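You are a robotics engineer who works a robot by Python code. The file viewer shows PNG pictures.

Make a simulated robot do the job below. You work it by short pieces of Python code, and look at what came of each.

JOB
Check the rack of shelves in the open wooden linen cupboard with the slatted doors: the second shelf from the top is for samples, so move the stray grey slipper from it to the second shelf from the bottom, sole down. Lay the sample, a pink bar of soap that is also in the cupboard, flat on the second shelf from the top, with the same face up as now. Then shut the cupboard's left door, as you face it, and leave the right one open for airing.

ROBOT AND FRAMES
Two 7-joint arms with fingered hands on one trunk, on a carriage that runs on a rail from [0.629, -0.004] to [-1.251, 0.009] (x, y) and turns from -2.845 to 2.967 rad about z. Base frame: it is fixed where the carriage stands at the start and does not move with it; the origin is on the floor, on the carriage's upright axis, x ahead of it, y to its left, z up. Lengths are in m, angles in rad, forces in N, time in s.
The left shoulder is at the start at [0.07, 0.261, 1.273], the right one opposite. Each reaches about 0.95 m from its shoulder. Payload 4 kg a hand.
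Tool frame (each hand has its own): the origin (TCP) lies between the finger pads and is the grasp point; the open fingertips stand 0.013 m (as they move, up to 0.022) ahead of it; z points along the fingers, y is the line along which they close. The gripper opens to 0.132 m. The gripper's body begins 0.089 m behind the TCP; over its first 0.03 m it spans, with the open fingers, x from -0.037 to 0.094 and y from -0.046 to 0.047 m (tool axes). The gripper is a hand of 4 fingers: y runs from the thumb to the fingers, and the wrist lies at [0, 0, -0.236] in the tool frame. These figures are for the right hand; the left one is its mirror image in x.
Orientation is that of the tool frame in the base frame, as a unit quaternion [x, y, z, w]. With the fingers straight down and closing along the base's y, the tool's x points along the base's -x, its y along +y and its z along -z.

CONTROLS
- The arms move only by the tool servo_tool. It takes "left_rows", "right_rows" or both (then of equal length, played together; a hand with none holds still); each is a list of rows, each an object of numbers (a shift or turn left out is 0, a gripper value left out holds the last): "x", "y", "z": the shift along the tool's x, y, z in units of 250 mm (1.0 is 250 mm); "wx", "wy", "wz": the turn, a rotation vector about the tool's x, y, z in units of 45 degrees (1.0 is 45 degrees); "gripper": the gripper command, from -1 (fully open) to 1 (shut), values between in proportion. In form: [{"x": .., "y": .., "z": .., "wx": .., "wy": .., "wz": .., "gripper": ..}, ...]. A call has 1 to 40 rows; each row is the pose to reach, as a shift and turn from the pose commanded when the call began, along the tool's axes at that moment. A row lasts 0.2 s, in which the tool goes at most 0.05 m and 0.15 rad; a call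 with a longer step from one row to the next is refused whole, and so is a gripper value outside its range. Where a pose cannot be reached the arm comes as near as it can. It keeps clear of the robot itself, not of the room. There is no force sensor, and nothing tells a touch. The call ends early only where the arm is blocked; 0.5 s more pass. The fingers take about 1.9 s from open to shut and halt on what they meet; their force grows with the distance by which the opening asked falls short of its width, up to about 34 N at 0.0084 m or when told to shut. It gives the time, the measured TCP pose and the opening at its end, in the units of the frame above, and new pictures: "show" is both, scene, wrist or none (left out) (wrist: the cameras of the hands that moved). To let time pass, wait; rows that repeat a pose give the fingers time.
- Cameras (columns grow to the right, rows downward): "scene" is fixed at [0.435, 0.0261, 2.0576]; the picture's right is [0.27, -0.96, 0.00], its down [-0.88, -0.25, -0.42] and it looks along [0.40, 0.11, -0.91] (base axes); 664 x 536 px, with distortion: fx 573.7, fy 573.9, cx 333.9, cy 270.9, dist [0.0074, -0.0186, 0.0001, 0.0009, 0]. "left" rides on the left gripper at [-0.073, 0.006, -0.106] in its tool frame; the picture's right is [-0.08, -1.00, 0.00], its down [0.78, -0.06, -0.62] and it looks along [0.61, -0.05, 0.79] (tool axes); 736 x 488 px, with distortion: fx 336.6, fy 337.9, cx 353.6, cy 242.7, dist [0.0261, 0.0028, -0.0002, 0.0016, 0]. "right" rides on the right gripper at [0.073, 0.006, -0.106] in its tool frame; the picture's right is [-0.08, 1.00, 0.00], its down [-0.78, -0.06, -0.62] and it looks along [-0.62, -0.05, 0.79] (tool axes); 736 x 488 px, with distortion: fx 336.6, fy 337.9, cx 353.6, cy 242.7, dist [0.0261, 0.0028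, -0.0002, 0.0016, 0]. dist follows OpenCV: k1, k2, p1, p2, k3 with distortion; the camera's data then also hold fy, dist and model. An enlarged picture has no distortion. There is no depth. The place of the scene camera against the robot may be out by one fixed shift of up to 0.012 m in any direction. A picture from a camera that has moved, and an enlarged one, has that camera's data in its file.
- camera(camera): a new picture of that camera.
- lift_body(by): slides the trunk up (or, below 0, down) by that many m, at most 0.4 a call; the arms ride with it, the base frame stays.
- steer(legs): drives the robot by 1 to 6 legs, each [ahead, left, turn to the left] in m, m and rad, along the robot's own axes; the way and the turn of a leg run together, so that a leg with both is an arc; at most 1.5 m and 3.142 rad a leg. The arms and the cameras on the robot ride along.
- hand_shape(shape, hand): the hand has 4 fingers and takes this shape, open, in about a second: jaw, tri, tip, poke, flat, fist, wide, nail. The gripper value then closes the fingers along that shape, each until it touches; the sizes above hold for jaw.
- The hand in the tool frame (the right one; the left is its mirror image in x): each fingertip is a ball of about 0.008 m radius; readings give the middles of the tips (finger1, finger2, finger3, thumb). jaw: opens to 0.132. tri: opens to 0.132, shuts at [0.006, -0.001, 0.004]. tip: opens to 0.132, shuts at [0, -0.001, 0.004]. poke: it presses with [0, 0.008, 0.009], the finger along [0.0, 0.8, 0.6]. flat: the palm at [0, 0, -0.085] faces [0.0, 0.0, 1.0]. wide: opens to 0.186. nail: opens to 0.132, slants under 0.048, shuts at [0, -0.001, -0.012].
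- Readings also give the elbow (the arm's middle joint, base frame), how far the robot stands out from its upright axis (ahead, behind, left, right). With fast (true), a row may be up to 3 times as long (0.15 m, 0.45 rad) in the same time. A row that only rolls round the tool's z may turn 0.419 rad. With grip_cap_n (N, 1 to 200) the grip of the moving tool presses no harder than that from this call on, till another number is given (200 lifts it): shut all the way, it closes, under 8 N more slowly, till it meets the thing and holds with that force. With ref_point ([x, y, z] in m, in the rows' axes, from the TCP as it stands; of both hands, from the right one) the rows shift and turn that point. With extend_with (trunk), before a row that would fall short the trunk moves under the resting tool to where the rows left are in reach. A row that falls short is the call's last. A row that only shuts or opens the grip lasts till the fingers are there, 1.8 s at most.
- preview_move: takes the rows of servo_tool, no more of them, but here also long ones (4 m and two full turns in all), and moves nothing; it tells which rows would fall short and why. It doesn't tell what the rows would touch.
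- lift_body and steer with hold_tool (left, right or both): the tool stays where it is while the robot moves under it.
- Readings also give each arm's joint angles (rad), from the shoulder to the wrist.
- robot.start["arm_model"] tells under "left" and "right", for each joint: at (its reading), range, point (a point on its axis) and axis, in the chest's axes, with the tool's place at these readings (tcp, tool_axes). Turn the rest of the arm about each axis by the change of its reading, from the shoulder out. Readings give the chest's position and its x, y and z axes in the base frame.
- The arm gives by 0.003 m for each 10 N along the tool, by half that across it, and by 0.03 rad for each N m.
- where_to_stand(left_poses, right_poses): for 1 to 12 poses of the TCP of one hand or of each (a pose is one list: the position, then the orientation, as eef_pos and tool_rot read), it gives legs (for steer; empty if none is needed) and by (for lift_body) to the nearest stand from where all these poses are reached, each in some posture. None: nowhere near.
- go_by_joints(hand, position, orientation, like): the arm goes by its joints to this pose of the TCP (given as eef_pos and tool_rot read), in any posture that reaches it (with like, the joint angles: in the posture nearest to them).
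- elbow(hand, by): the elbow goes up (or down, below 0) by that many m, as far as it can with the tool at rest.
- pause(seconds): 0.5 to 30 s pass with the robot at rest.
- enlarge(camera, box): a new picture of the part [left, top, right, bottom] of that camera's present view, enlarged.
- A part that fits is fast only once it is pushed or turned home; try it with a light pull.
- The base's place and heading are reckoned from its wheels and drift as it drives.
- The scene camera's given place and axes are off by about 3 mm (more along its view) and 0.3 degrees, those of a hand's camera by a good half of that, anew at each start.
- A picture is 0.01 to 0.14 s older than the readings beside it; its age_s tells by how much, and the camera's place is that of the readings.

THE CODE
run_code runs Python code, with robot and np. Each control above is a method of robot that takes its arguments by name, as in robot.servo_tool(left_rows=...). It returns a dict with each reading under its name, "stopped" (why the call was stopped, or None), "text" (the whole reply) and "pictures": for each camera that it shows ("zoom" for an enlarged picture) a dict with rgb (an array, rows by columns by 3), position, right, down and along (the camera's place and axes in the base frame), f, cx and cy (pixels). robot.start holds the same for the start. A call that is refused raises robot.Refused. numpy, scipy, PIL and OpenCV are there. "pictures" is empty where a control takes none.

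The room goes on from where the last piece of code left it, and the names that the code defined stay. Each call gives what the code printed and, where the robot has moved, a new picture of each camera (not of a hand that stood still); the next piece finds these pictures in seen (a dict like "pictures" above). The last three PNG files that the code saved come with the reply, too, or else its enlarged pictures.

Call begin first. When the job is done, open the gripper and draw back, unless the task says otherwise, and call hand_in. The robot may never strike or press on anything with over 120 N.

Request:
begin()

```text
The code runs in /workdir/runs/start0.
time: 0.0
left_eef_pos: [0.5469, 0.2715, 1.3464]
left_tool_rot: [0.0, 1.0, 0.0, 0.0]
left_finger_gap: 0.1321
left_shape: jaw
left_fingertips: [[-0.023, 0.0743, 0.0049], [-0.0004, 0.0738, 0.0047], [0.0229, 0.0735, 0.005], [-0.0002, -0.0762, 0.003]]
left_joint angles: [2.122, 0.693, -1.592, 1.262, -1.248, 2.011, -0.934]
left_elbow: [0.3306, 0.4749, 1.4324]
right_eef_pos: [0.4513, -0.176, 1.3959]
right_tool_rot: [0.001, 1.0, 0.001, 0.0]
right_finger_gap: 0.132
right_shape: jaw
right_fingertips: [[0.0222, 0.0749, 0.0054], [0.0, 0.0739, 0.0042], [-0.0233, 0.0739, 0.0051], [0.0008, -0.0748, 0.0039]]
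right_joint angles: [2.354, 0.593, -1.716, 1.463, -0.941, 1.927, 2.512]
right_elbow: [0.3072, -0.4429, 1.5013]
trunk travel left (down, up): [-0.75, 0.19]
robot x, y, heading: [0.0042, -0.0022, 0.004]
stands out: [0.84, 1.461, 0.545, 0.519]
chest position: [-0.0018, -0.0006, 1.2718]
chest axes: [[1.0, 0.0, 0.0], [0.0, 1.0, 0.0], [0.0, 0.0, 1.0]]
at 0 s; pictures: scene, right, left
```

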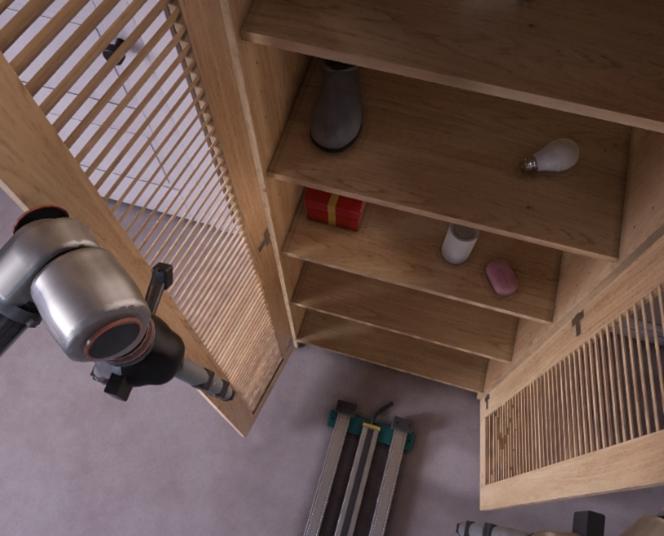

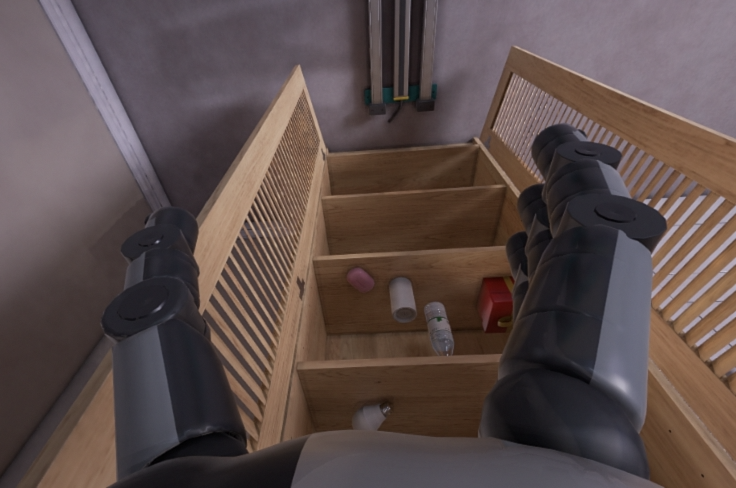

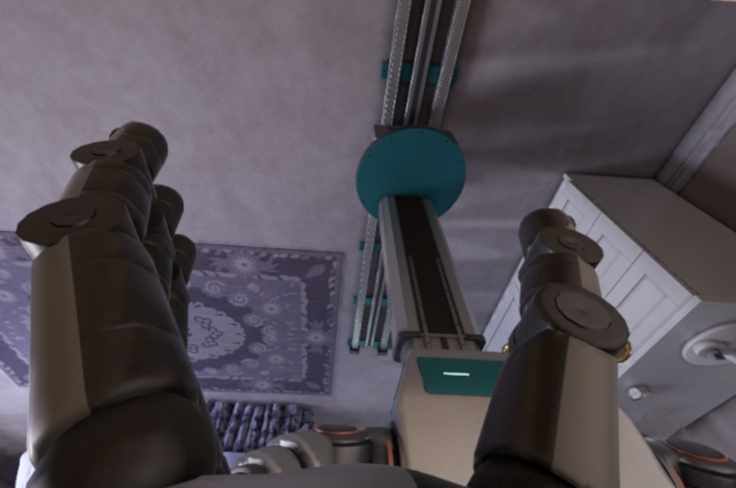

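```python
import json
s=robot.start
for k,v in s.items():
    if k not in('pictures','text'): print(k,v)
for c,p in s['pictures'].items():
    print(c,{k:(v if k!='rgb' else v.shape) for k,v in p.items()})
from PIL import Image
import os
print(os.getcwd(), os.listdir('.'))
Image.fromarray(s['pictures']['scene']['rgb']).resize((1328,1072),Image.LANCZOS).save('s.png')
Image.fromarray(s['pictures']['right']['rgb'][::-1,::-1]).resize((1472,976),Image.LANCZOS).save('r.png')
```

```text
stopped None
time 0.0
left_eef_pos [0.5469, 0.2715, 1.3464]
left_tool_rot [0.0, 1.0, 0.0, 0.0]
left_finger_gap 0.1321
left_shape jaw
left_fingertips [[-0.023, 0.0743, 0.0049], [-0.0004, 0.0738, 0.0047], [0.0229, 0.0735, 0.005], [-0.0002, -0.0762, 0.003]]
left_joint angles [2.122, 0.693, -1.592, 1.262, -1.248, 2.011, -0.934]
left_elbow [0.3306, 0.4749, 1.4324]
right_eef_pos [0.4513, -0.176, 1.3959]
right_tool_rot [0.001, 1.0, 0.001, 0.0]
right_finger_gap 0.132
right_shape jaw
right_fingertips [[0.0222, 0.0749, 0.0054], [0.0, 0.0739, 0.0042], [-0.0233, 0.0739, 0.0051], [0.0008, -0.0748, 0.0039]]
right_joint angles [2.354, 0.593, -1.716, 1.463, -0.941, 1.927, 2.512]
right_elbow [0.3072, -0.4429, 1.5013]
trunk travel left (down, up) [-0.75, 0.19]
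robot x, y, heading [0.0042, -0.0022, 0.004]
stands out [0.84, 1.461, 0.545, 0.519]
chest position [-0.0018, -0.0006, 1.2718]
chest axes [[1.0, 0.0, 0.0], [0.0, 1.0, 0.0], [0.0, 0.0, 1.0]]
arm_model {'left': {'at': [2.12302, 0.69324, -1.59139, 1.26135, -1.24704, 2.00992, -0.93375], 'range': [[-1.15192, 2.96706], [-0.40143, 2.56563], [-2.56563, 2.56563], [0.03491, 2.51327], [-2.86234, 2.86234], [-2.00713, 2.00713], [-3.00197, 3.00197]], 'point': [[0.07, 0.1879, 0.0], [0.07, 0.261, 0.0], [0.1432, 0.3324, 0.0451], [0.3314, 0.475, 0.1603], [0.4226, 0.4445, 0.2143], [0.5476, 0.2716, 0.3098], [0.5476, 0.2716, 0.2548]], 'axis': [[0.0, -1.0, 0.0], [-0.5245, 0.0, 0.8514], [-0.6549, -0.639, -0.4035], [0.5132, 0.0159, -0.8581], [-0.7278, 0.538, -0.4253], [0.5945, 0.8041, -0.0003], [0.0001, 0.0003, 1.0]], 'slides': [False, False, False, False, False, False, False], 'tcp': [0.5476, 0.2715, 0.0735], 'tool_axes': [[-1.0, -0.0004, 0.0001], [-0.0004, 1.0, -0.0003], [-0.0001, -0.0003, -1.0]]}, 'right': {'at': [2.35532, 0.59289, -1.71514, 1.46311, -0.94143, 1.92737, 2.51135], 'range': [[-1.15192, 2.96706], [-0.40143, 2.56563], [-2.56563, 2.56563], [0.03491, 2.51327], [-2.86234, 2.86234], [-2.00713, 2.00713], [-3.00197, 3.00197]], 'point': [[0.07, -0.188, 0.0], [0.07, -0.2611, 0.0], [0.1356, -0.3235, 0.0655], [0.3042, -0.4435, 0.2273], [0.3793, -0.3838, 0.2816], [0.4513, -0.1757, 0.3603], [0.4513, -0.1756, 0.3053]], 'axis': [[0.0, -1.0, 0.0], [0.7064, 0.0, -0.7078], [0.587, -0.5587, 0.5859], [-0.6422, 0.1192, 0.7572], [0.5531, 0.756, 0.3501], [-0.807, 0.5905, 0.0], [0.0007, 0.0009, -1.0]], 'slides': [False, False, False, False, False, False, False], 'tcp': [0.4515, -0.1755, 0.1239], 'tool_axes': [[-1.0, 0.0015, -0.0007], [0.0015, 1.0, 0.0009], [0.0007, 0.0009, -1.0]]}}
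scene {'position': array([0.435 , 0.0261, 2.0576]), 'right': array([ 0.2703, -0.9628,  0.    ]), 'down': array([-0.8758, -0.2458, -0.4153]), 'along': array([ 0.3999,  0.1122, -0.9097]), 'f': 573.7, 'cx': 333.9, 'cy': 270.9, 'fy': 573.9, 'dist': array([ 0.0074, -0.0186,  0.0001,  0.0009,  0.    ]), 'model': 'radial', 'age_s': 0.065, 'rgb': (536, 664, 3)}
right {'position': array([ 0.3779, -0.1696,  1.5034]), 'right': array([7.940e-02, 9.969e-01, 9.000e-04]), 'down': array([ 0.784 , -0.0631,  0.6175]), 'along': array([ 0.6156, -0.0483, -0.7866]), 'f': 336.6, 'cx': 353.6, 'cy': 242.7, 'fy': 337.9, 'dist': array([ 0.0261,  0.0028, -0.0002,  0.0016,  0.    ]), 'model': 'radial', 'age_s': 0.051, 'rgb': (488, 736, 3)}
left {'position': array([0.6209, 0.2771, 1.452 ]), 'right': array([ 0.0774, -0.997 ,  0.0023]), 'down': array([-0.7848, -0.0595,  0.6169]), 'along': array([-0.6149, -0.0497, -0.787 ]), 'f': 336.6, 'cx': 353.6, 'cy': 242.7, 'fy': 337.9, 'dist': array([ 0.0261,  0.0028, -0.0002,  0.0016,  0.    ]), 'model': 'radial', 'age_s': 0.051, 'rgb': (488, 736, 3)}
/workdir/runs/start0 ['now.json', '.link', '.new', '.mark', '.shown', 'printed.txt', 'pics']
at 0 s; pictures: s.png, r.png
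```

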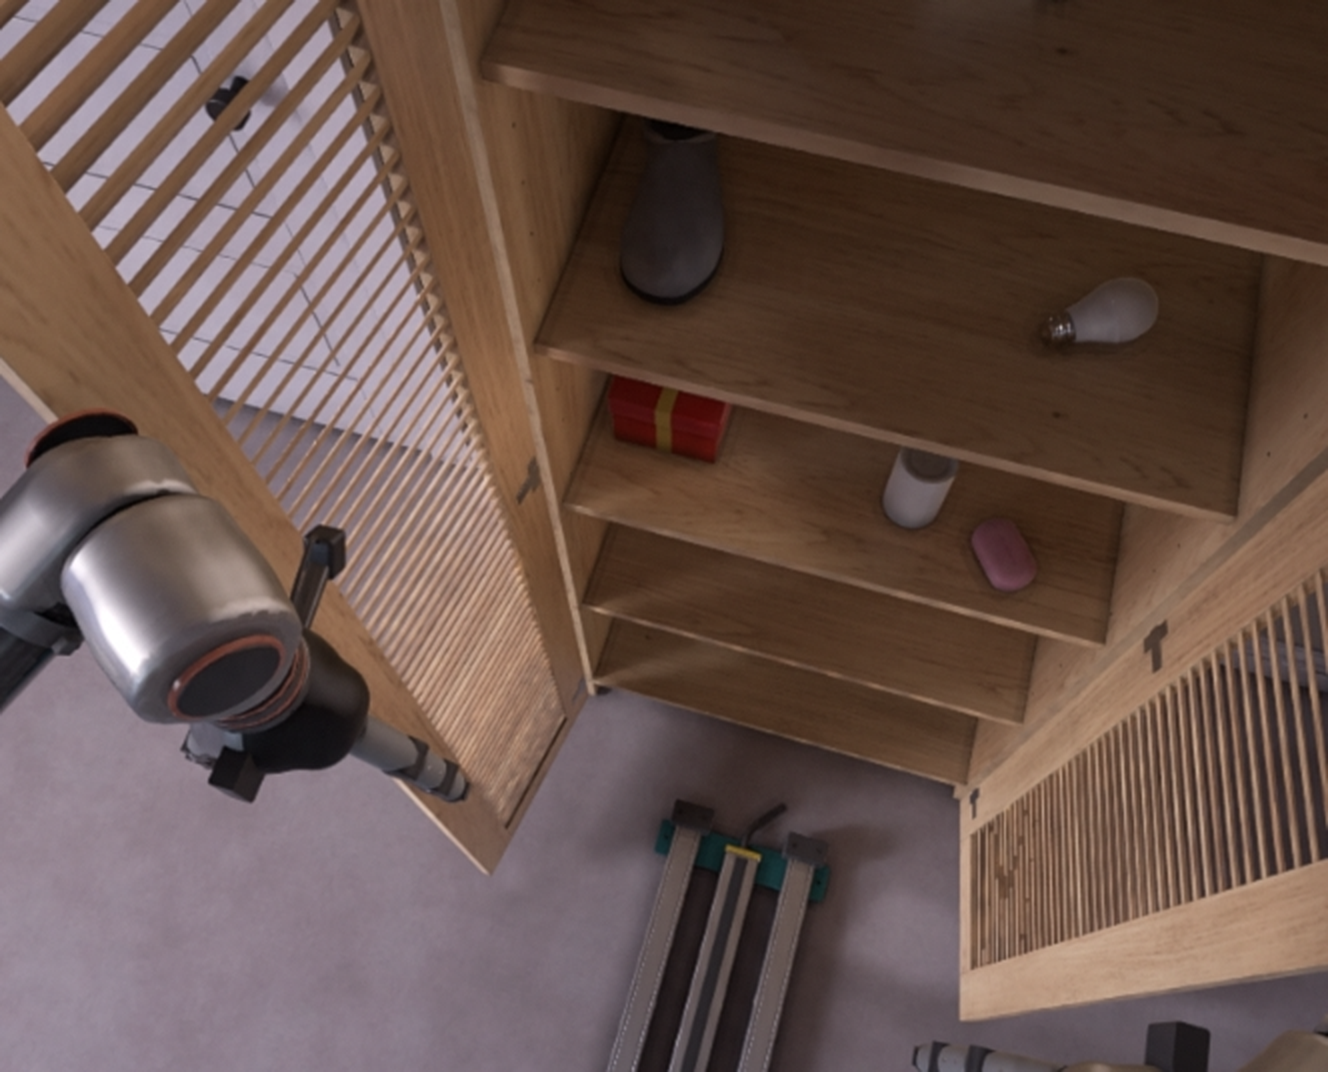

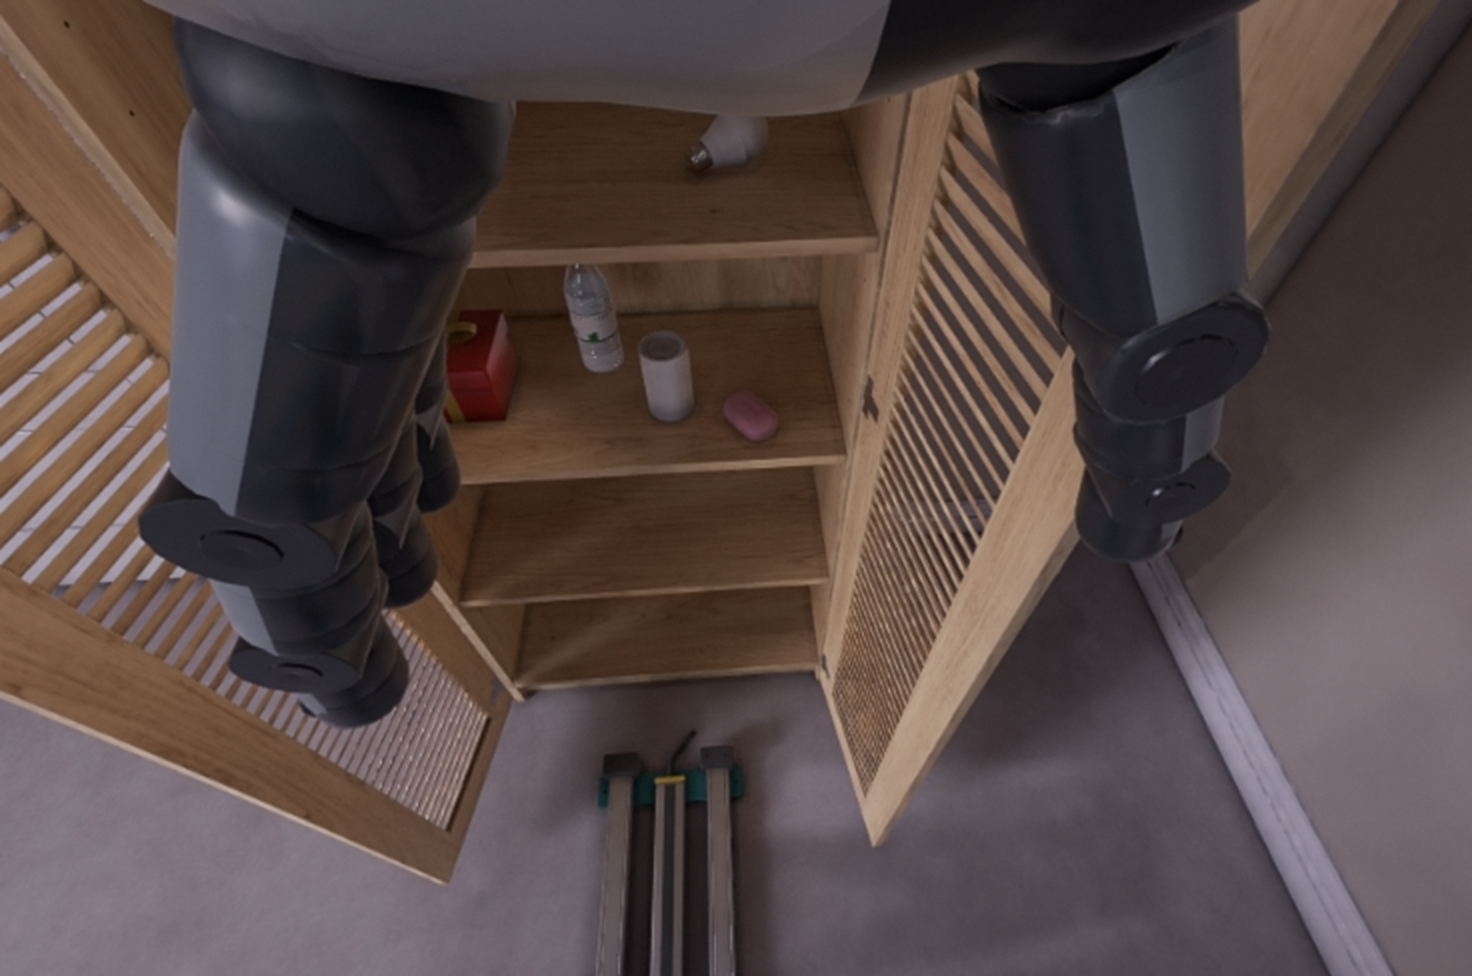

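```python
import cv2
from scipy.spatial.transform import Rotation as Rot
np.set_printoptions(precision=4,suppress=True,linewidth=160)
def ray(p,u,v):
    fy=p.get('fy',p['f'])
    K=np.array([[p['f'],0,p['cx']],[0,fy,p['cy']],[0,0,1.]])
    d=p.get('dist',None)
    if d is not None:
        x,y=cv2.undistortPoints(np.array([[[u,v]]],float),K,np.array(d,float))[0,0]
    else: x,y=(u-p['cx'])/p['f'],(v-p['cy'])/fy
    r=x*np.array(p['right'])+y*np.array(p['down'])+np.array(p['along'])
    return np.array(p['position']),r/np.linalg.norm(r)
def proj(p,X):
    X=np.atleast_2d(np.array(X,float))-p['position']
    c=np.stack([X@p['right'],X@p['down'],X@p['along']],1)
    fy=p.get('fy',p['f'])
    K=np.array([[p['f'],0,p['cx']],[0,fy,p['cy']],[0,0,1.]])
    d=p.get('dist',None)
    d=np.zeros(5) if d is None else np.array(d,float)
    return cv2.projectPoints(c,np.zeros(3),np.zeros(3),K,d)[0][:,0]
def tri(*rays):
    A=np.zeros((3,3));b=np.zeros(3)
    for o,r in rays:
        M=np.eye(3)-np.outer(r,r);A+=M;b+=M@o
    X=np.linalg.solve(A,b)
    return X,max(np.linalg.norm(np.cross(X-o,r)) for o,r in rays)
def onplane(rr,ax,val):
    o,r=rr;return o+r*(val-o[ax])/r[ax]
S0=s['pictures']['scene'];R0=s['pictures']['right']
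def s2(u,v):return ray(S0,(u+.5)/2-.5,(v+.5)/2-.5)
def r2(u,v):return ray(R0,735-((u+.5)/2-.5),487-((v+.5)/2-.5))
for n,a,b in [('B r',(1236,516),(877,237)),('C r',(1105,642),(845,455)),('D r',(1022,720),(828,578)),('D l',(583,603),(461,601)),('E r',(966,784),(818,666)),('E l',(594,680),(520,686)),('Ldoor',(490,875),(447,884)),('Rdoor',(962,1020),(874,846)),('soap',(1003,553),(751,415)),('bulbcap',(1055,330),(699,158)),('rail',(743,853),(669,779)),('hingeR',(1157,645),(870,397))]:
    print(n,*tri(s2(*a),r2(*b)))
z=robot.enlarge(camera='scene',box=[280,30,400,170])
z2=robot.enlarge(camera='scene',box=[430,210,540,310])
```

```text
B r [ 1.0197 -0.3467  1.1049] 0.0052112801909276005
C r [ 1.0219 -0.3471  0.7526] 0.006016877000570114
D r [ 1.0282 -0.349   0.39  ] 0.0054033687016869425
D l [1.0232 0.3295 0.4096] 0.002156450702418344
E r [ 1.0151 -0.3531  0.0194] 0.007758505815490288
E l [1.0261 0.337  0.0077] 0.0016800011484529016
Ldoor [0.6352 0.3967 0.0587] 0.002003048982185476
Rdoor [ 0.6229 -0.3982  0.0978] 0.003439778915016551
soap [ 1.0961 -0.2106  0.7711] 0.003578928421709019
bulbcap [ 1.1672 -0.1591  1.1222] 0.0015599998267860128
rail [ 0.7925 -0.0059  0.022 ] 0.0025759072778658836
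hingeR [ 0.9501 -0.3466  0.9386] 0.004125668041435684
at 0 s; pictures: 002_zoom.png, 003_zoom.png
```

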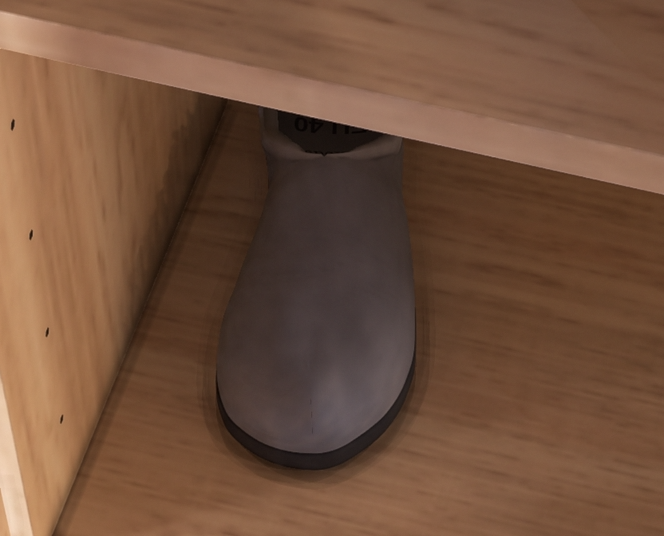

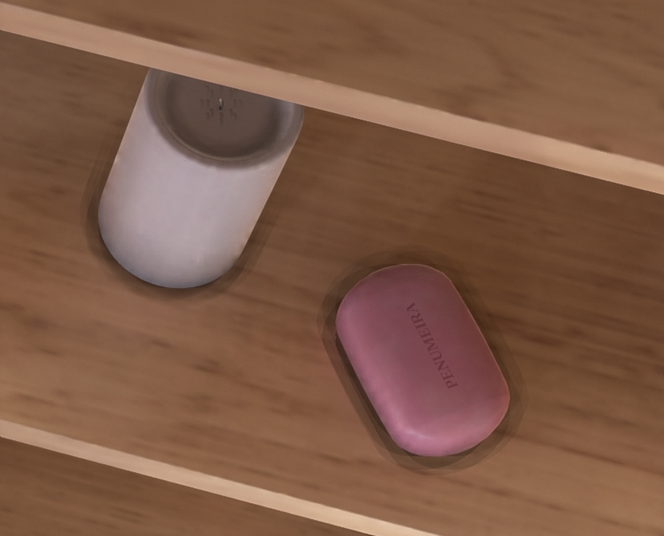

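```python
st=dict(s)
def upd(r):
    global st
    for k,v in r.items():
        if k not in('pictures','text'): st[k]=v
    if r.get('stopped'): print('STOPPED',r['stopped'])
    return r
def pose(h): return np.array(st[h+'_eef_pos']),Rot.from_quat(st[h+'_tool_rot'])
def ori(h,pitch,yaw=0,roll=0):
    # fingers point along +x, pitched down by pitch deg, yawed left by yaw; camera on top
    if h=='left': M=np.array([[0,0,-1],[0,1,0],[1,0,0]],float).T
    else: M=np.array([[0,0,1],[0,-1,0],[1,0,0]],float).T
    return Rot.from_euler('z',yaw,degrees=True)*Rot.from_euler('y',pitch,degrees=True)*Rot.from_euler('x',roll,degrees=True)*Rot.from_matrix(M)
def mkrow(p0,R0_,p,R,g=None):
    d=R0_.inv().apply(p-p0)/0.25; w=(R0_.inv()*R).as_rotvec()/(np.pi/4)
    r=dict(x=float(d[0]),y=float(d[1]),z=float(d[2]),wx=float(w[0]),wy=float(w[1]),wz=float(w[2]))
    if g is not None:r['gripper']=float(g)
    return r
def path(h,wps,step=0.03,astep=0.1):
    p,R=pose(h);out=[]
    for q,Q in wps:
        q=p if q is None else np.array(q,float);Q=R if Q is None else Q
        w=(R.inv()*Q).as_rotvec()
        n=max(1,int(np.ceil(max(np.linalg.norm(q-p)/step,np.linalg.norm(w)/astep))))
        for i in range(1,n+1): out.append((p+(q-p)*i/n,R*Rot.from_rotvec(w*i/n)))
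        p,R=q,Q
    return out
def prev(h,wps,**k):
    P=path(h,wps,**k);p0,R_=pose(h)
    if len(P)>40:
        idx=np.unique(np.linspace(0,len(P)-1,40).round().astype(int));P=[P[i] for i in idx]
    r=robot.preview_move(**{h+'_rows':[mkrow(p0,R_,p,R) for p,R in P]})
    print(r['text'][:1500]);return r
def move(h,wps,g=None,step=0.03,astep=0.1,show=None,**kw):
    P=path(h,wps,step,astep)
    while P:
        ch,P=P[:38],P[38:]
        p0,R_=pose(h)
        rows=[mkrow(p0,R_,p,R,g) for p,R in ch]
        a={h+'_rows':rows}
        if show and not P:a['show']=show
        r=upd(robot.servo_tool(**a,**kw))
        p,R=pose(h)
        e=np.linalg.norm(p-ch[-1][0]);ea=(R.inv()*ch[-1][1]).magnitude()
        if r.get('stopped') or e>0.012 or ea>0.05:
            print('OFF',e,ea,r['text'][:800]);r['bad']=True;break
    rep(h);return r
def rep(h):
    p,R=pose(h);z=R.apply([0,0,1])
    print(h,'t',st['time'],'p',p,'pitch %.1f yaw %.1f'%(np.degrees(-np.arcsin(z[2])),np.degrees(np.arctan2(z[1],z[0]))),'y',R.apply([0,1,0]),'gap',st[h+'_finger_gap'],'\n  q',st[h+'_joint angles'],'elb',st[h+'_elbow'],'chest',st['chest position'])
def grip(h,g,n=1,**kw):
    r=upd(robot.servo_tool(**{h+'_rows':[dict(gripper=g)]*n},**kw));print('gap',st[h+'_finger_gap'],st[h+'_fingertips']);return r
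AM=s['arm_model']
def fk(h,q,chest=None,axes=None):
    m=AM[h];Rm=np.eye(3);t=np.zeros(3);pts=[];axs=[]
    for i in range(7):
        p=Rm@np.array(m['point'][i])+t;a=Rm@np.array(m['axis'][i]);a/=np.linalg.norm(a)
        pts.append(p);axs.append(a)
        Ri=Rot.from_rotvec(a*(q[i]-m['at'][i])).as_matrix()
        Rm=Ri@Rm;t=Ri@(t-p)+p
    tcp=Rm@np.array(m['tcp'])+t;T=Rm@np.array(m['tool_axes']).T
    c=np.array(st['chest position'] if chest is None else chest);C=np.array(st['chest axes'] if axes is None else axes).T
    return np.array(pts)@C.T+c,C@tcp+c,C@T
print(fk('left',st['left_joint angles']))
def cam(c):
    r=upd(robot.camera(camera=c));return r['pictures'][c]
def zoom(c,box):
    r=upd(robot.enlarge(camera=c,box=[int(b) for b in box]));return r['pictures']['zoom']
def save(p,name,sc=2):
    im=Image.fromarray(p['rgb']);im.resize((int(im.width*sc),int(im.height*sc)),Image.LANCZOS).save(name)
for n,a in [('A l',(483,66)),('B l',(535,344)),('C l',(565,503))]: print(n,onplane(s2(*a),0,1.022))
Z=z['pictures']['zoom'];Z2=z2['pictures']['zoom']
for n,a,zz in [('toe',(305,470),1.11),('l',(215,385),1.125),('r',(416,350),1.125),('throat',(325,156),1.18)]: print(n,onplane(ray(Z,*a),2,zz))
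r=prev('left',[([0.52,0.15,1.35],None),([0.62,0.12,1.50],ori('left',-15))])
```

```text
(array([[0.0682, 0.1873, 1.2718],
       [0.0682, 0.2604, 1.2718],
       [0.1415, 0.3318, 1.3168],
       [0.3298, 0.4743, 1.4318],
       [0.4211, 0.4437, 1.4857],
       [0.5461, 0.2707, 1.5808],
       [0.546 , 0.2708, 1.5258]]), array([0.5457, 0.2711, 1.3445]), array([[-1.    , -0.    , -0.0019],
       [-0.    ,  1.    ,  0.0019],
       [ 0.0019,  0.0019, -1.    ]]))
A l [1.022  0.3278 1.456 ]
B l [1.022  0.3271 1.1113]
C l [1.022  0.3262 0.7615]
toe [1.1014 0.2152 1.11  ]
l [1.1302 0.2723 1.125 ]
r [1.1809 0.1765 1.125 ]
throat [1.2463 0.245  1.18  ]
every row is in reach
left fingertips at the last pose, as now bent (base frame): [[0.62, 0.194, 1.523], [0.626, 0.194, 1.501], [0.632, 0.194, 1.479], [0.625, 0.044, 1.501]]
at 0 s; pictures: scene
```

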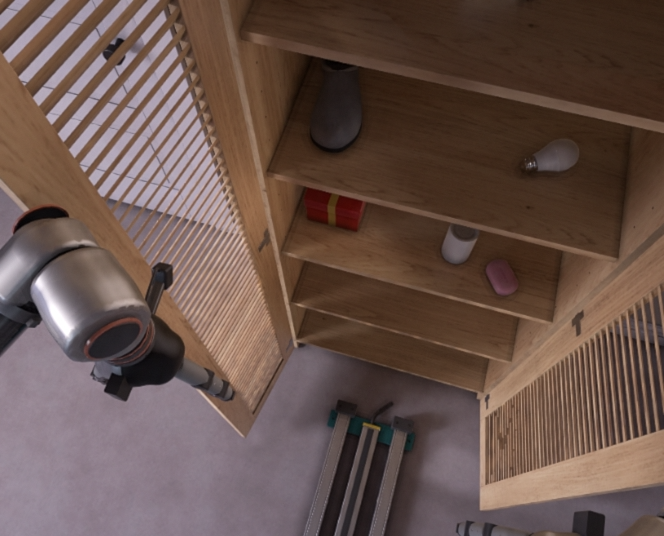

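```python
r=move('left',[([0.52,0.17,1.35],None),([0.66,0.13,1.55],ori('left',-20))])
L1=cam('left');save(L1,'l1.png')
```

```text
left t 5.3 p [0.6605 0.1308 1.549 ] pitch -20.0 yaw 0.0 y [ 0.0005  1.     -0.0028] gap 0.1322 
  q [2.468, 0.532, -1.892, 1.93, -2.761, 1.285, 0.187] elb [0.2866, 0.4232, 1.5288] chest [-0.0013, -0.0005, 1.2721]
at 5 s; pictures: scene, left, l1.png
```

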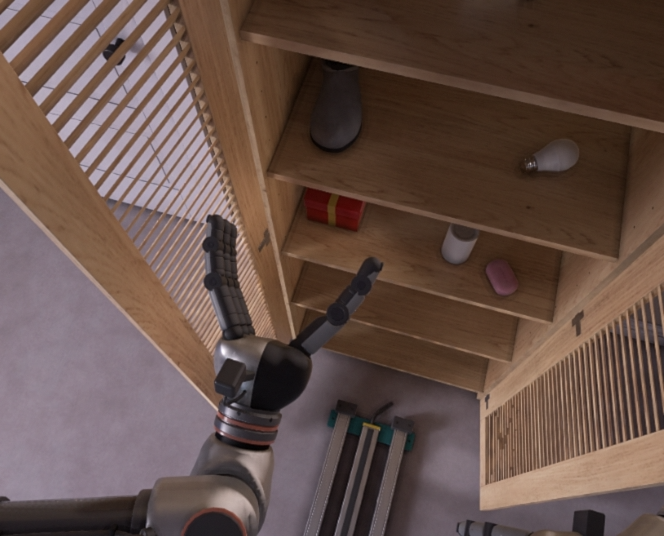

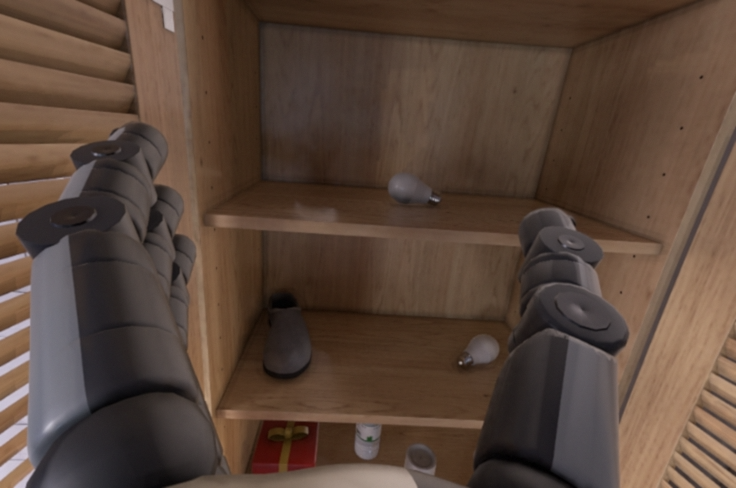

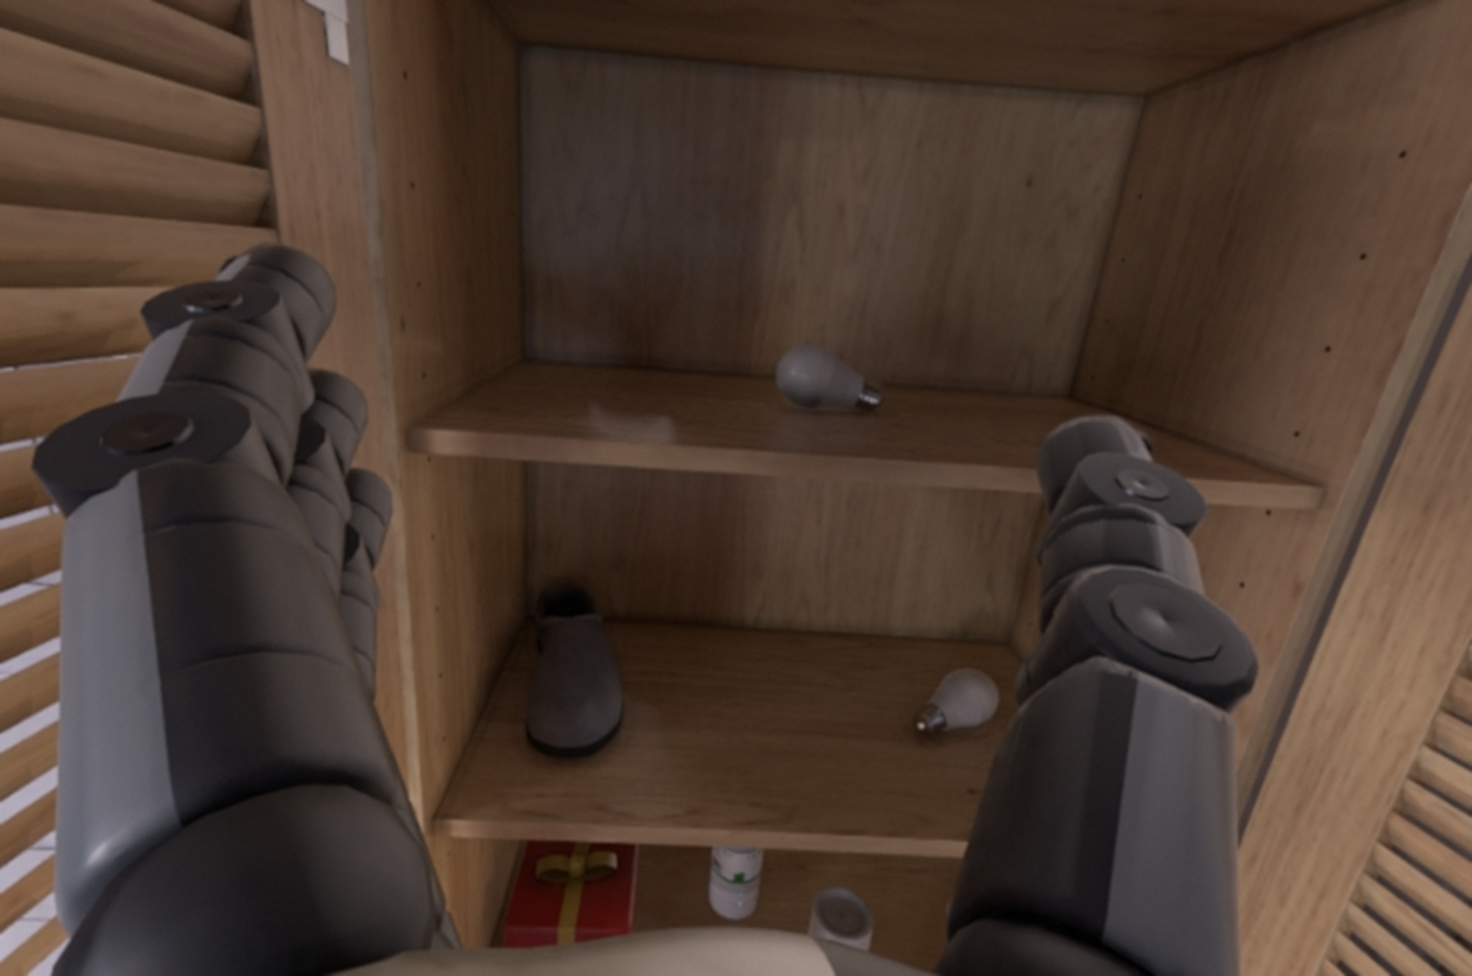

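```python
ZL1=zoom('left',[230,280,350,390]);save(ZL1,'a.png',1.3)
def l2(p):return lambda u,v:ray(p,(u+.5)/2-.5,(v+.5)/2-.5)
f=l2(L1)
for n,a,b in [('A l',(483,66),(412,430)),('B l',(535,344),(435,820)),('bulbcap',(1055,330),(928,720)),('throat',None,None)][:3]: print(n,*tri(s2(*a),f(*b)))
r=move('left',[([0.62,0.13,1.62],ori('left',-50))])
L2=cam('left')
```

```text
A l [1.0271 0.3305 1.4508] 0.0001317647311479046
B l [1.0431 0.3373 1.0774] 0.0005825620664589769
bulbcap [ 1.1687 -0.1628  1.119 ] 0.00207895716519329
OFF 0.014386104406683762 0.11835117714957853 time: 7.0
left_eef_pos: [0.6276, 0.1294, 1.6078]
left_tool_rot: [-0.002, 0.397, 0.002, 0.918]
left_finger_gap: 0.1322
left_shape: jaw
left_fingertips: [[-0.023, 0.0743, 0.0049], [-0.0004, 0.0738, 0.0047], [0.0229, 0.0735, 0.005], [-0.0002, -0.0762, 0.003]]
left_joint angles: [2.859, 0.017, -2.559, 1.927, -2.866, 1.466, 1.016]
left_elbow: [0.2003, 0.2491, 1.6211]
left hand out of reach, approached as far as the arm can: row 5 (row 5: joint 3, 5 at its end (1 is at the shoulder); short by 0.004 m and 0.035 rad)
right_eef_pos: [0.4512, -0.1755, 1.396]
right_tool_rot: [0.001, 1.0, 0.0, 0.0]
right_finger_gap: 0.132
right_shape: jaw
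right_fingertips: [[0.0222, 0.0749, 0.0054], [0.0, 0.0739, 0.0042], [-0.0233, 0.0739, 0.0051], [0.0008, -0.0748, 0.0039]]
right_joint angles: [2.354, 0.593, -1.716, 
left t 7.0 p [0.6276 0.1294 1.6078] pitch -43.2 yaw 0.4 y [-0.0053  1.     -0.0021] gap 0.1322 
  q [2.859, 0.017, -2.559, 1.927, -2.866, 1.466, 1.016] elb [0.2003, 0.2491, 1.6211] chest [-0.0019, -0.0002, 1.2718]
at 7 s; pictures: scene, left, a.png
```

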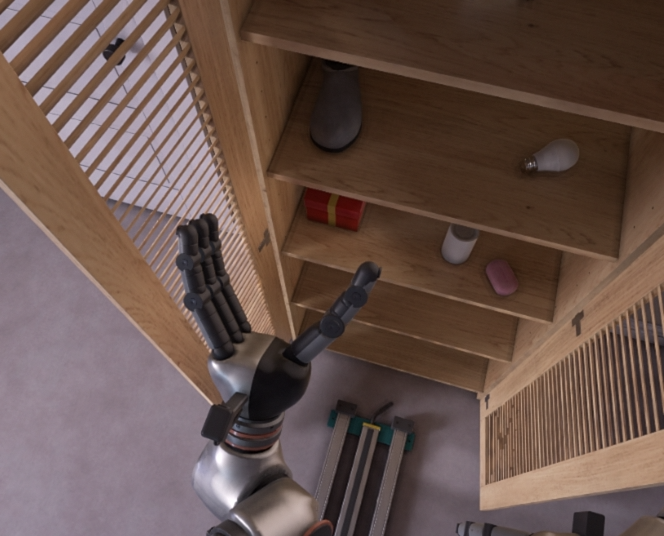

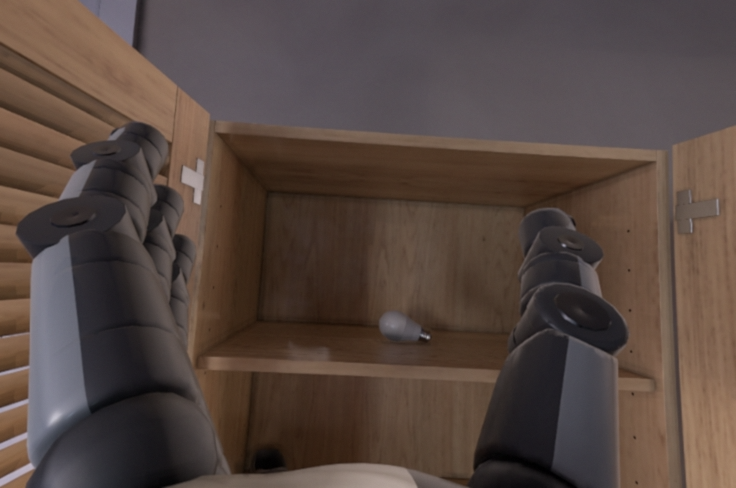

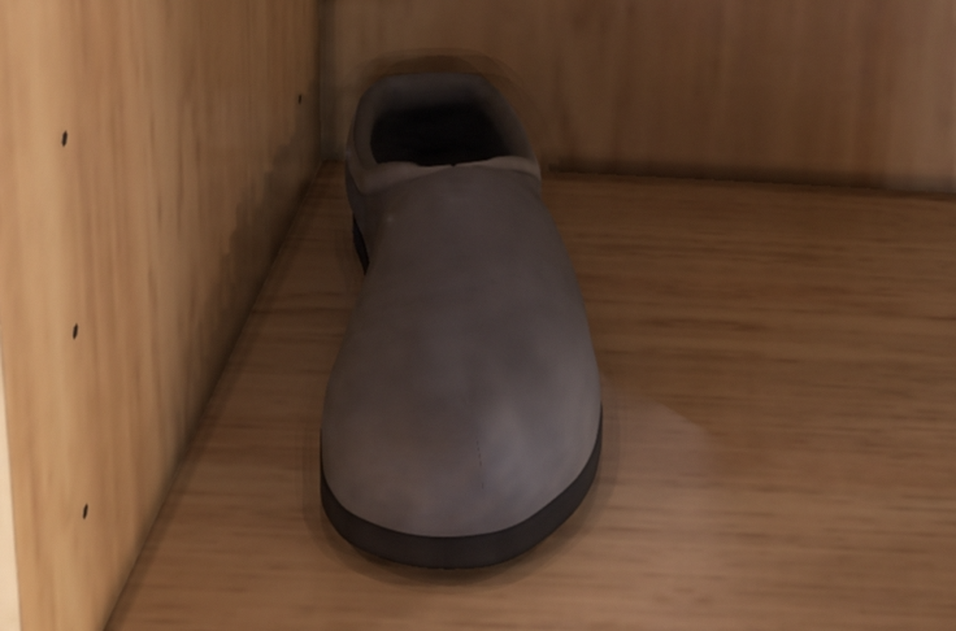

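```python
r=move('left',[([0.66,0.13,1.55],ori('left',-20)),([0.66,0.13,1.38],ori('left',5))])
L3=cam('left');save(L3,'l3.png')
L0=s['pictures']['left']
for a in [(567,175),(483,340),(655,178),(735,72),(343,252),(0,232)]: print('L0',a,onplane(ray(L0,*a),2,0))
for a in [(1130,570),(1325,976)]: print('skirt',onplane(r2(*a),2,0))
for a in [(230,410),(440,460)]: print('tilewall',onplane(s2(*a),2,0))
def r1(p): return lambda u,v:ray(p,u,v)
print('top l',onplane(ray(L2,216,122),1,0.33),'top r',onplane(ray(L2,656,151),1,-0.345))
print('back A l',tri(ray(L2,258,321),l2(L1)(525,362)))
```

```text
left t 9.6 p [0.6622 0.1285 1.3778] pitch 4.8 yaw 0.1 y [-0.0014  1.      0.0015] gap 0.1322 
  q [2.529, 0.422, -2.152, 1.998, -2.416, 1.161, 0.342] elb [0.2858, 0.3901, 1.5499] chest [-0.0004, 0.0001, 1.2738]
L0 (567, 175) [-0.0376 -0.7802  0.    ]
L0 (483, 340) [-1.3076 -0.7872  0.    ]
L0 (655, 178) [-0.0259 -1.1876  0.    ]
L0 (735, 72) [ 0.4166 -1.1974 -0.    ]
L0 (343, 252) [-0.5838  0.2395  0.    ]
L0 (0, 232) [-0.583   2.0257  0.    ]
skirt [ 1.2155 -1.1843  0.    ]
skirt [ 0.3824 -1.1721  0.    ]
tilewall [1.3842 1.24   0.    ]
tilewall [1.3912 0.7778 0.    ]
top l [1.0056 0.33   1.8014] top r [ 0.9948 -0.345   1.8003]
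back A l (array([1.0523, 0.2536, 1.5026]), np.float64(0.00010890969173566634))
at 10 s; pictures: scene, left, l3.png
```

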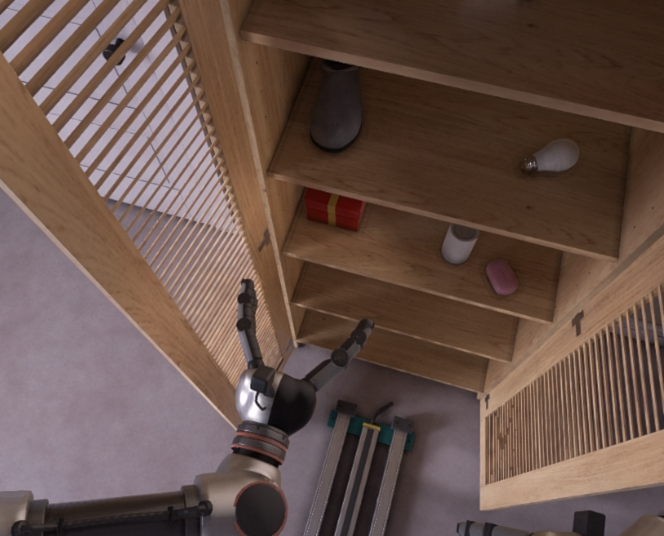

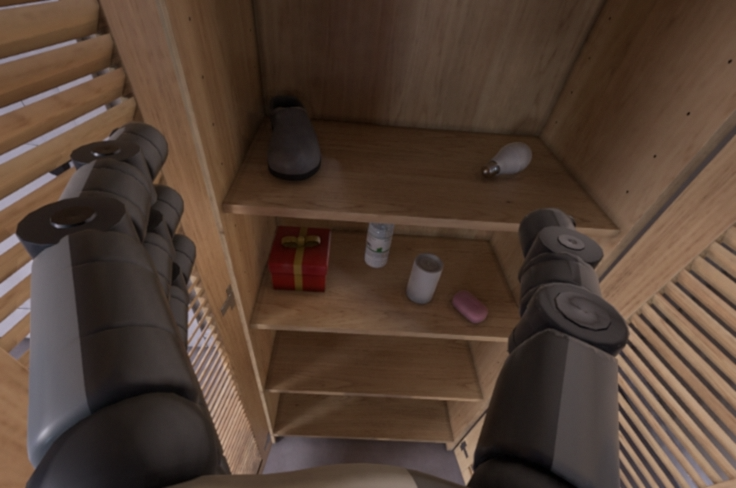

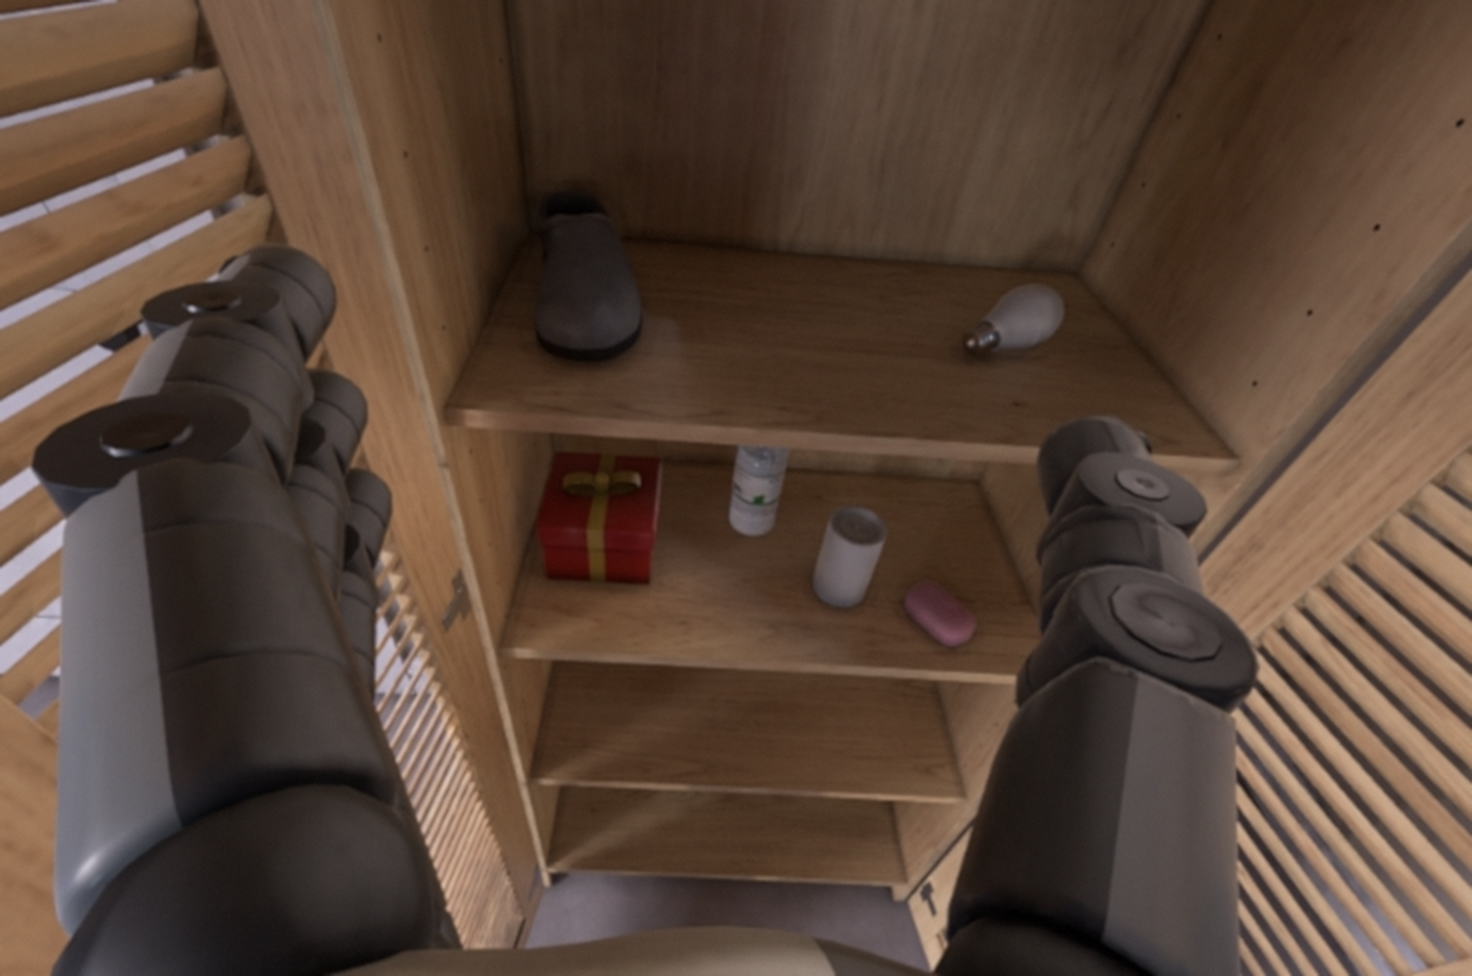

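```python
r=move('left',[([0.58,0.22,1.28],ori('left',40)),([0.38,0.34,1.15],ori('left',75))])
r=prev('right',[([0.45,-0.2,1.30],ori('right',90,90)),([0.45,-0.2,1.25],ori('right',90,0)),([0.55,-0.25,1.2],ori('right',45,-30))])
print({k:v for k,v in r.items() if k not in st and k!='pictures'})
r=prev('right',[([0.45,-0.2,1.30],ori('right',90,-90)),([0.45,-0.2,1.25],ori('right',90,0)),([0.55,-0.25,1.2],ori('right',45,-30))])
```

```text
left t 13.4 p [0.379  0.3371 1.1513] pitch 75.3 yaw -0.6 y [ 0.0042  1.     -0.0015] gap 0.1322 
  q [2.489, 1.365, -2.157, 2.314, -1.431, 1.531, -0.665] elb [0.1443, 0.6209, 1.3429] chest [0.0011, 0.0001, 1.2719]
right hand would fall short: row 10, 11, 12, 13, 14, 15, 16, 17, 18, 19, 20, 21, 22, 23, 24, 25, 26, 27, 28, 29, 30, 31 (row 10: joint 3, 7 at its end (1 is at the shoulder); short by 0.007 m and 0.105 rad; another posture of the arm reaches the last pose; with extend_with the robot looks for a place from which the rows are in reach)
right fingertips at the last pose, as now bent (base frame): [[0.531, -0.323, 1.214], [0.517, -0.314, 1.198], [0.503, -0.306, 1.181], [0.591, -0.185, 1.198]]
{'right hand would fall short': 'row 10, 11, 12, 13, 14, 15, 16, 17, 18, 19, 20, 21, 22, 23, 24, 25, 26, 27, 28, 29, 30, 31 (row 10: joint 3, 7 at its end (1 is at the shoulder); short by 0.007 m and 0.105 rad; another posture of the arm reaches the last pose; with extend_with the robot looks for a place from which the rows are in reach)', 'right fingertips at the last pose, as now bent (base frame)': [[0.531, -0.323, 1.214], [0.517, -0.314, 1.198], [0.503, -0.306, 1.181], [0.591, -0.185, 1.198]]}
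every row is in reach
right fingertips at the last pose, as now bent (base frame): [[0.531, -0.323, 1.214], [0.517, -0.314, 1.198], [0.503, -0.306, 1.181], [0.591, -0.185, 1.198]]
at 13 s; pictures: scene, left
```

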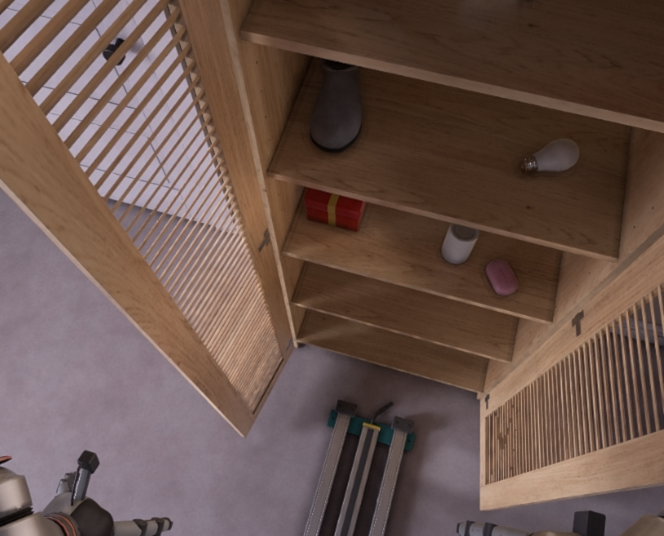

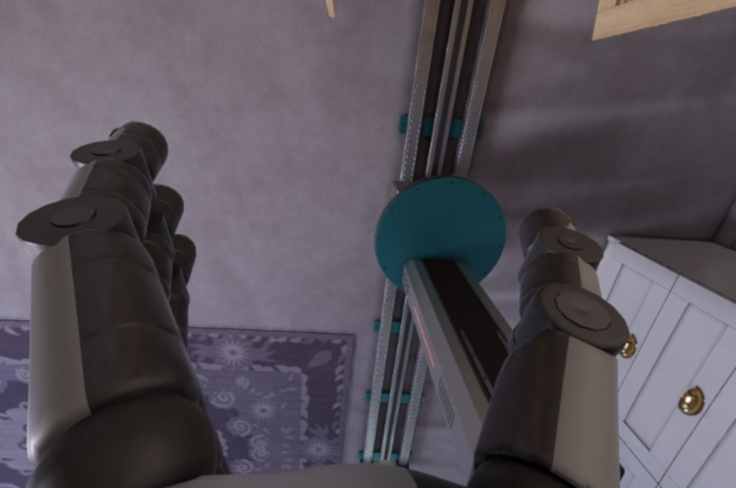

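```python
r=move('right',[([0.43,-0.2,1.30],ori('right',90,-90)),([0.43,-0.2,1.25],ori('right',90,-20)),([0.52,-0.22,1.2],ori('right',45,-35))],astep=0.13)
if not r.get('bad'):
    r=upd(robot.steer(legs=[[0,0,np.pi/4]]));print(r['text'])
    print({k:v for k,v in r['pictures']['scene'].items() if k!='rgb'})
```

```text
right t 19.9 p [ 0.5214 -0.2198  1.2021] pitch 44.8 yaw -34.9 y [-0.5739 -0.8189 -0.0017] gap 0.132 
  q [2.145, 0.599, -1.815, 2.086, -1.831, 1.768, 0.414] elb [0.3465, -0.4436, 1.4436] chest [0.0007, 0.0012, 1.2726]
time: 22.5
left_eef_pos: [0.0259, 0.5073, 1.1515]
left_tool_rot: [-0.382, 0.915, 0.048, 0.119]
left_finger_gap: 0.1322
left_shape: jaw
left_fingertips: [[-0.023, 0.0743, 0.0049], [-0.0004, 0.0738, 0.0047], [0.0229, 0.0735, 0.005], [-0.0002, -0.0762, 0.003]]
left_joint angles: [2.429, 1.372, -2.091, 2.314, -1.438, 1.546, -0.661]
left_elbow: [-0.3391, 0.5442, 1.3406]
right_eef_pos: [0.5226, 0.2166, 1.2019]
right_tool_rot: [0.92, 0.084, 0.381, -0.035]
right_finger_gap: 0.132
right_shape: jaw
right_fingertips: [[0.0222, 0.0749, 0.0054], [0.0, 0.0739, 0.0042], [-0.0233, 0.0739, 0.0051], [0.0008, -0.0748, 0.0039]]
right_joint angles: [2.145, 0.599, -1.815, 2.086, -1.831, 1.768, 0.412]
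right_elbow: [0.5602, -0.0641, 1.4418]
trunk travel left (down, up): [-0.75, 0.19]
robot x, y, heading: [-0.0027, -0.0019, 0.793]
stands out: [0.673, 1.106, 1.132, 0.686]
chest position: [0.0009, 0.0007, 1.2726]
chest axes: [[0.7025, 0.7117, -0.0001], [-0.7117, 0.7025, 0.0005], [0.0004, -0.0002, 1.0]]
{'position': array([0.435 , 0.0261, 2.0576]), 'right': array([ 0.2703, -0.9628,  0.    ]), 'down': array([-0.8758, -0.2458, -0.4153]), 'along': array([ 0.3999,  0.1122, -0.9097]), 'f': 573.7, 'cx': 333.9, 'cy': 270.9, 'fy': 573.9, 'dist': array([ 0.0074, -0.0186,  0.0001,  0.0009,  0.    ]), 'model': 'radial', 'age_s': 0.064}
at 23 s; pictures: scene, right, left
```

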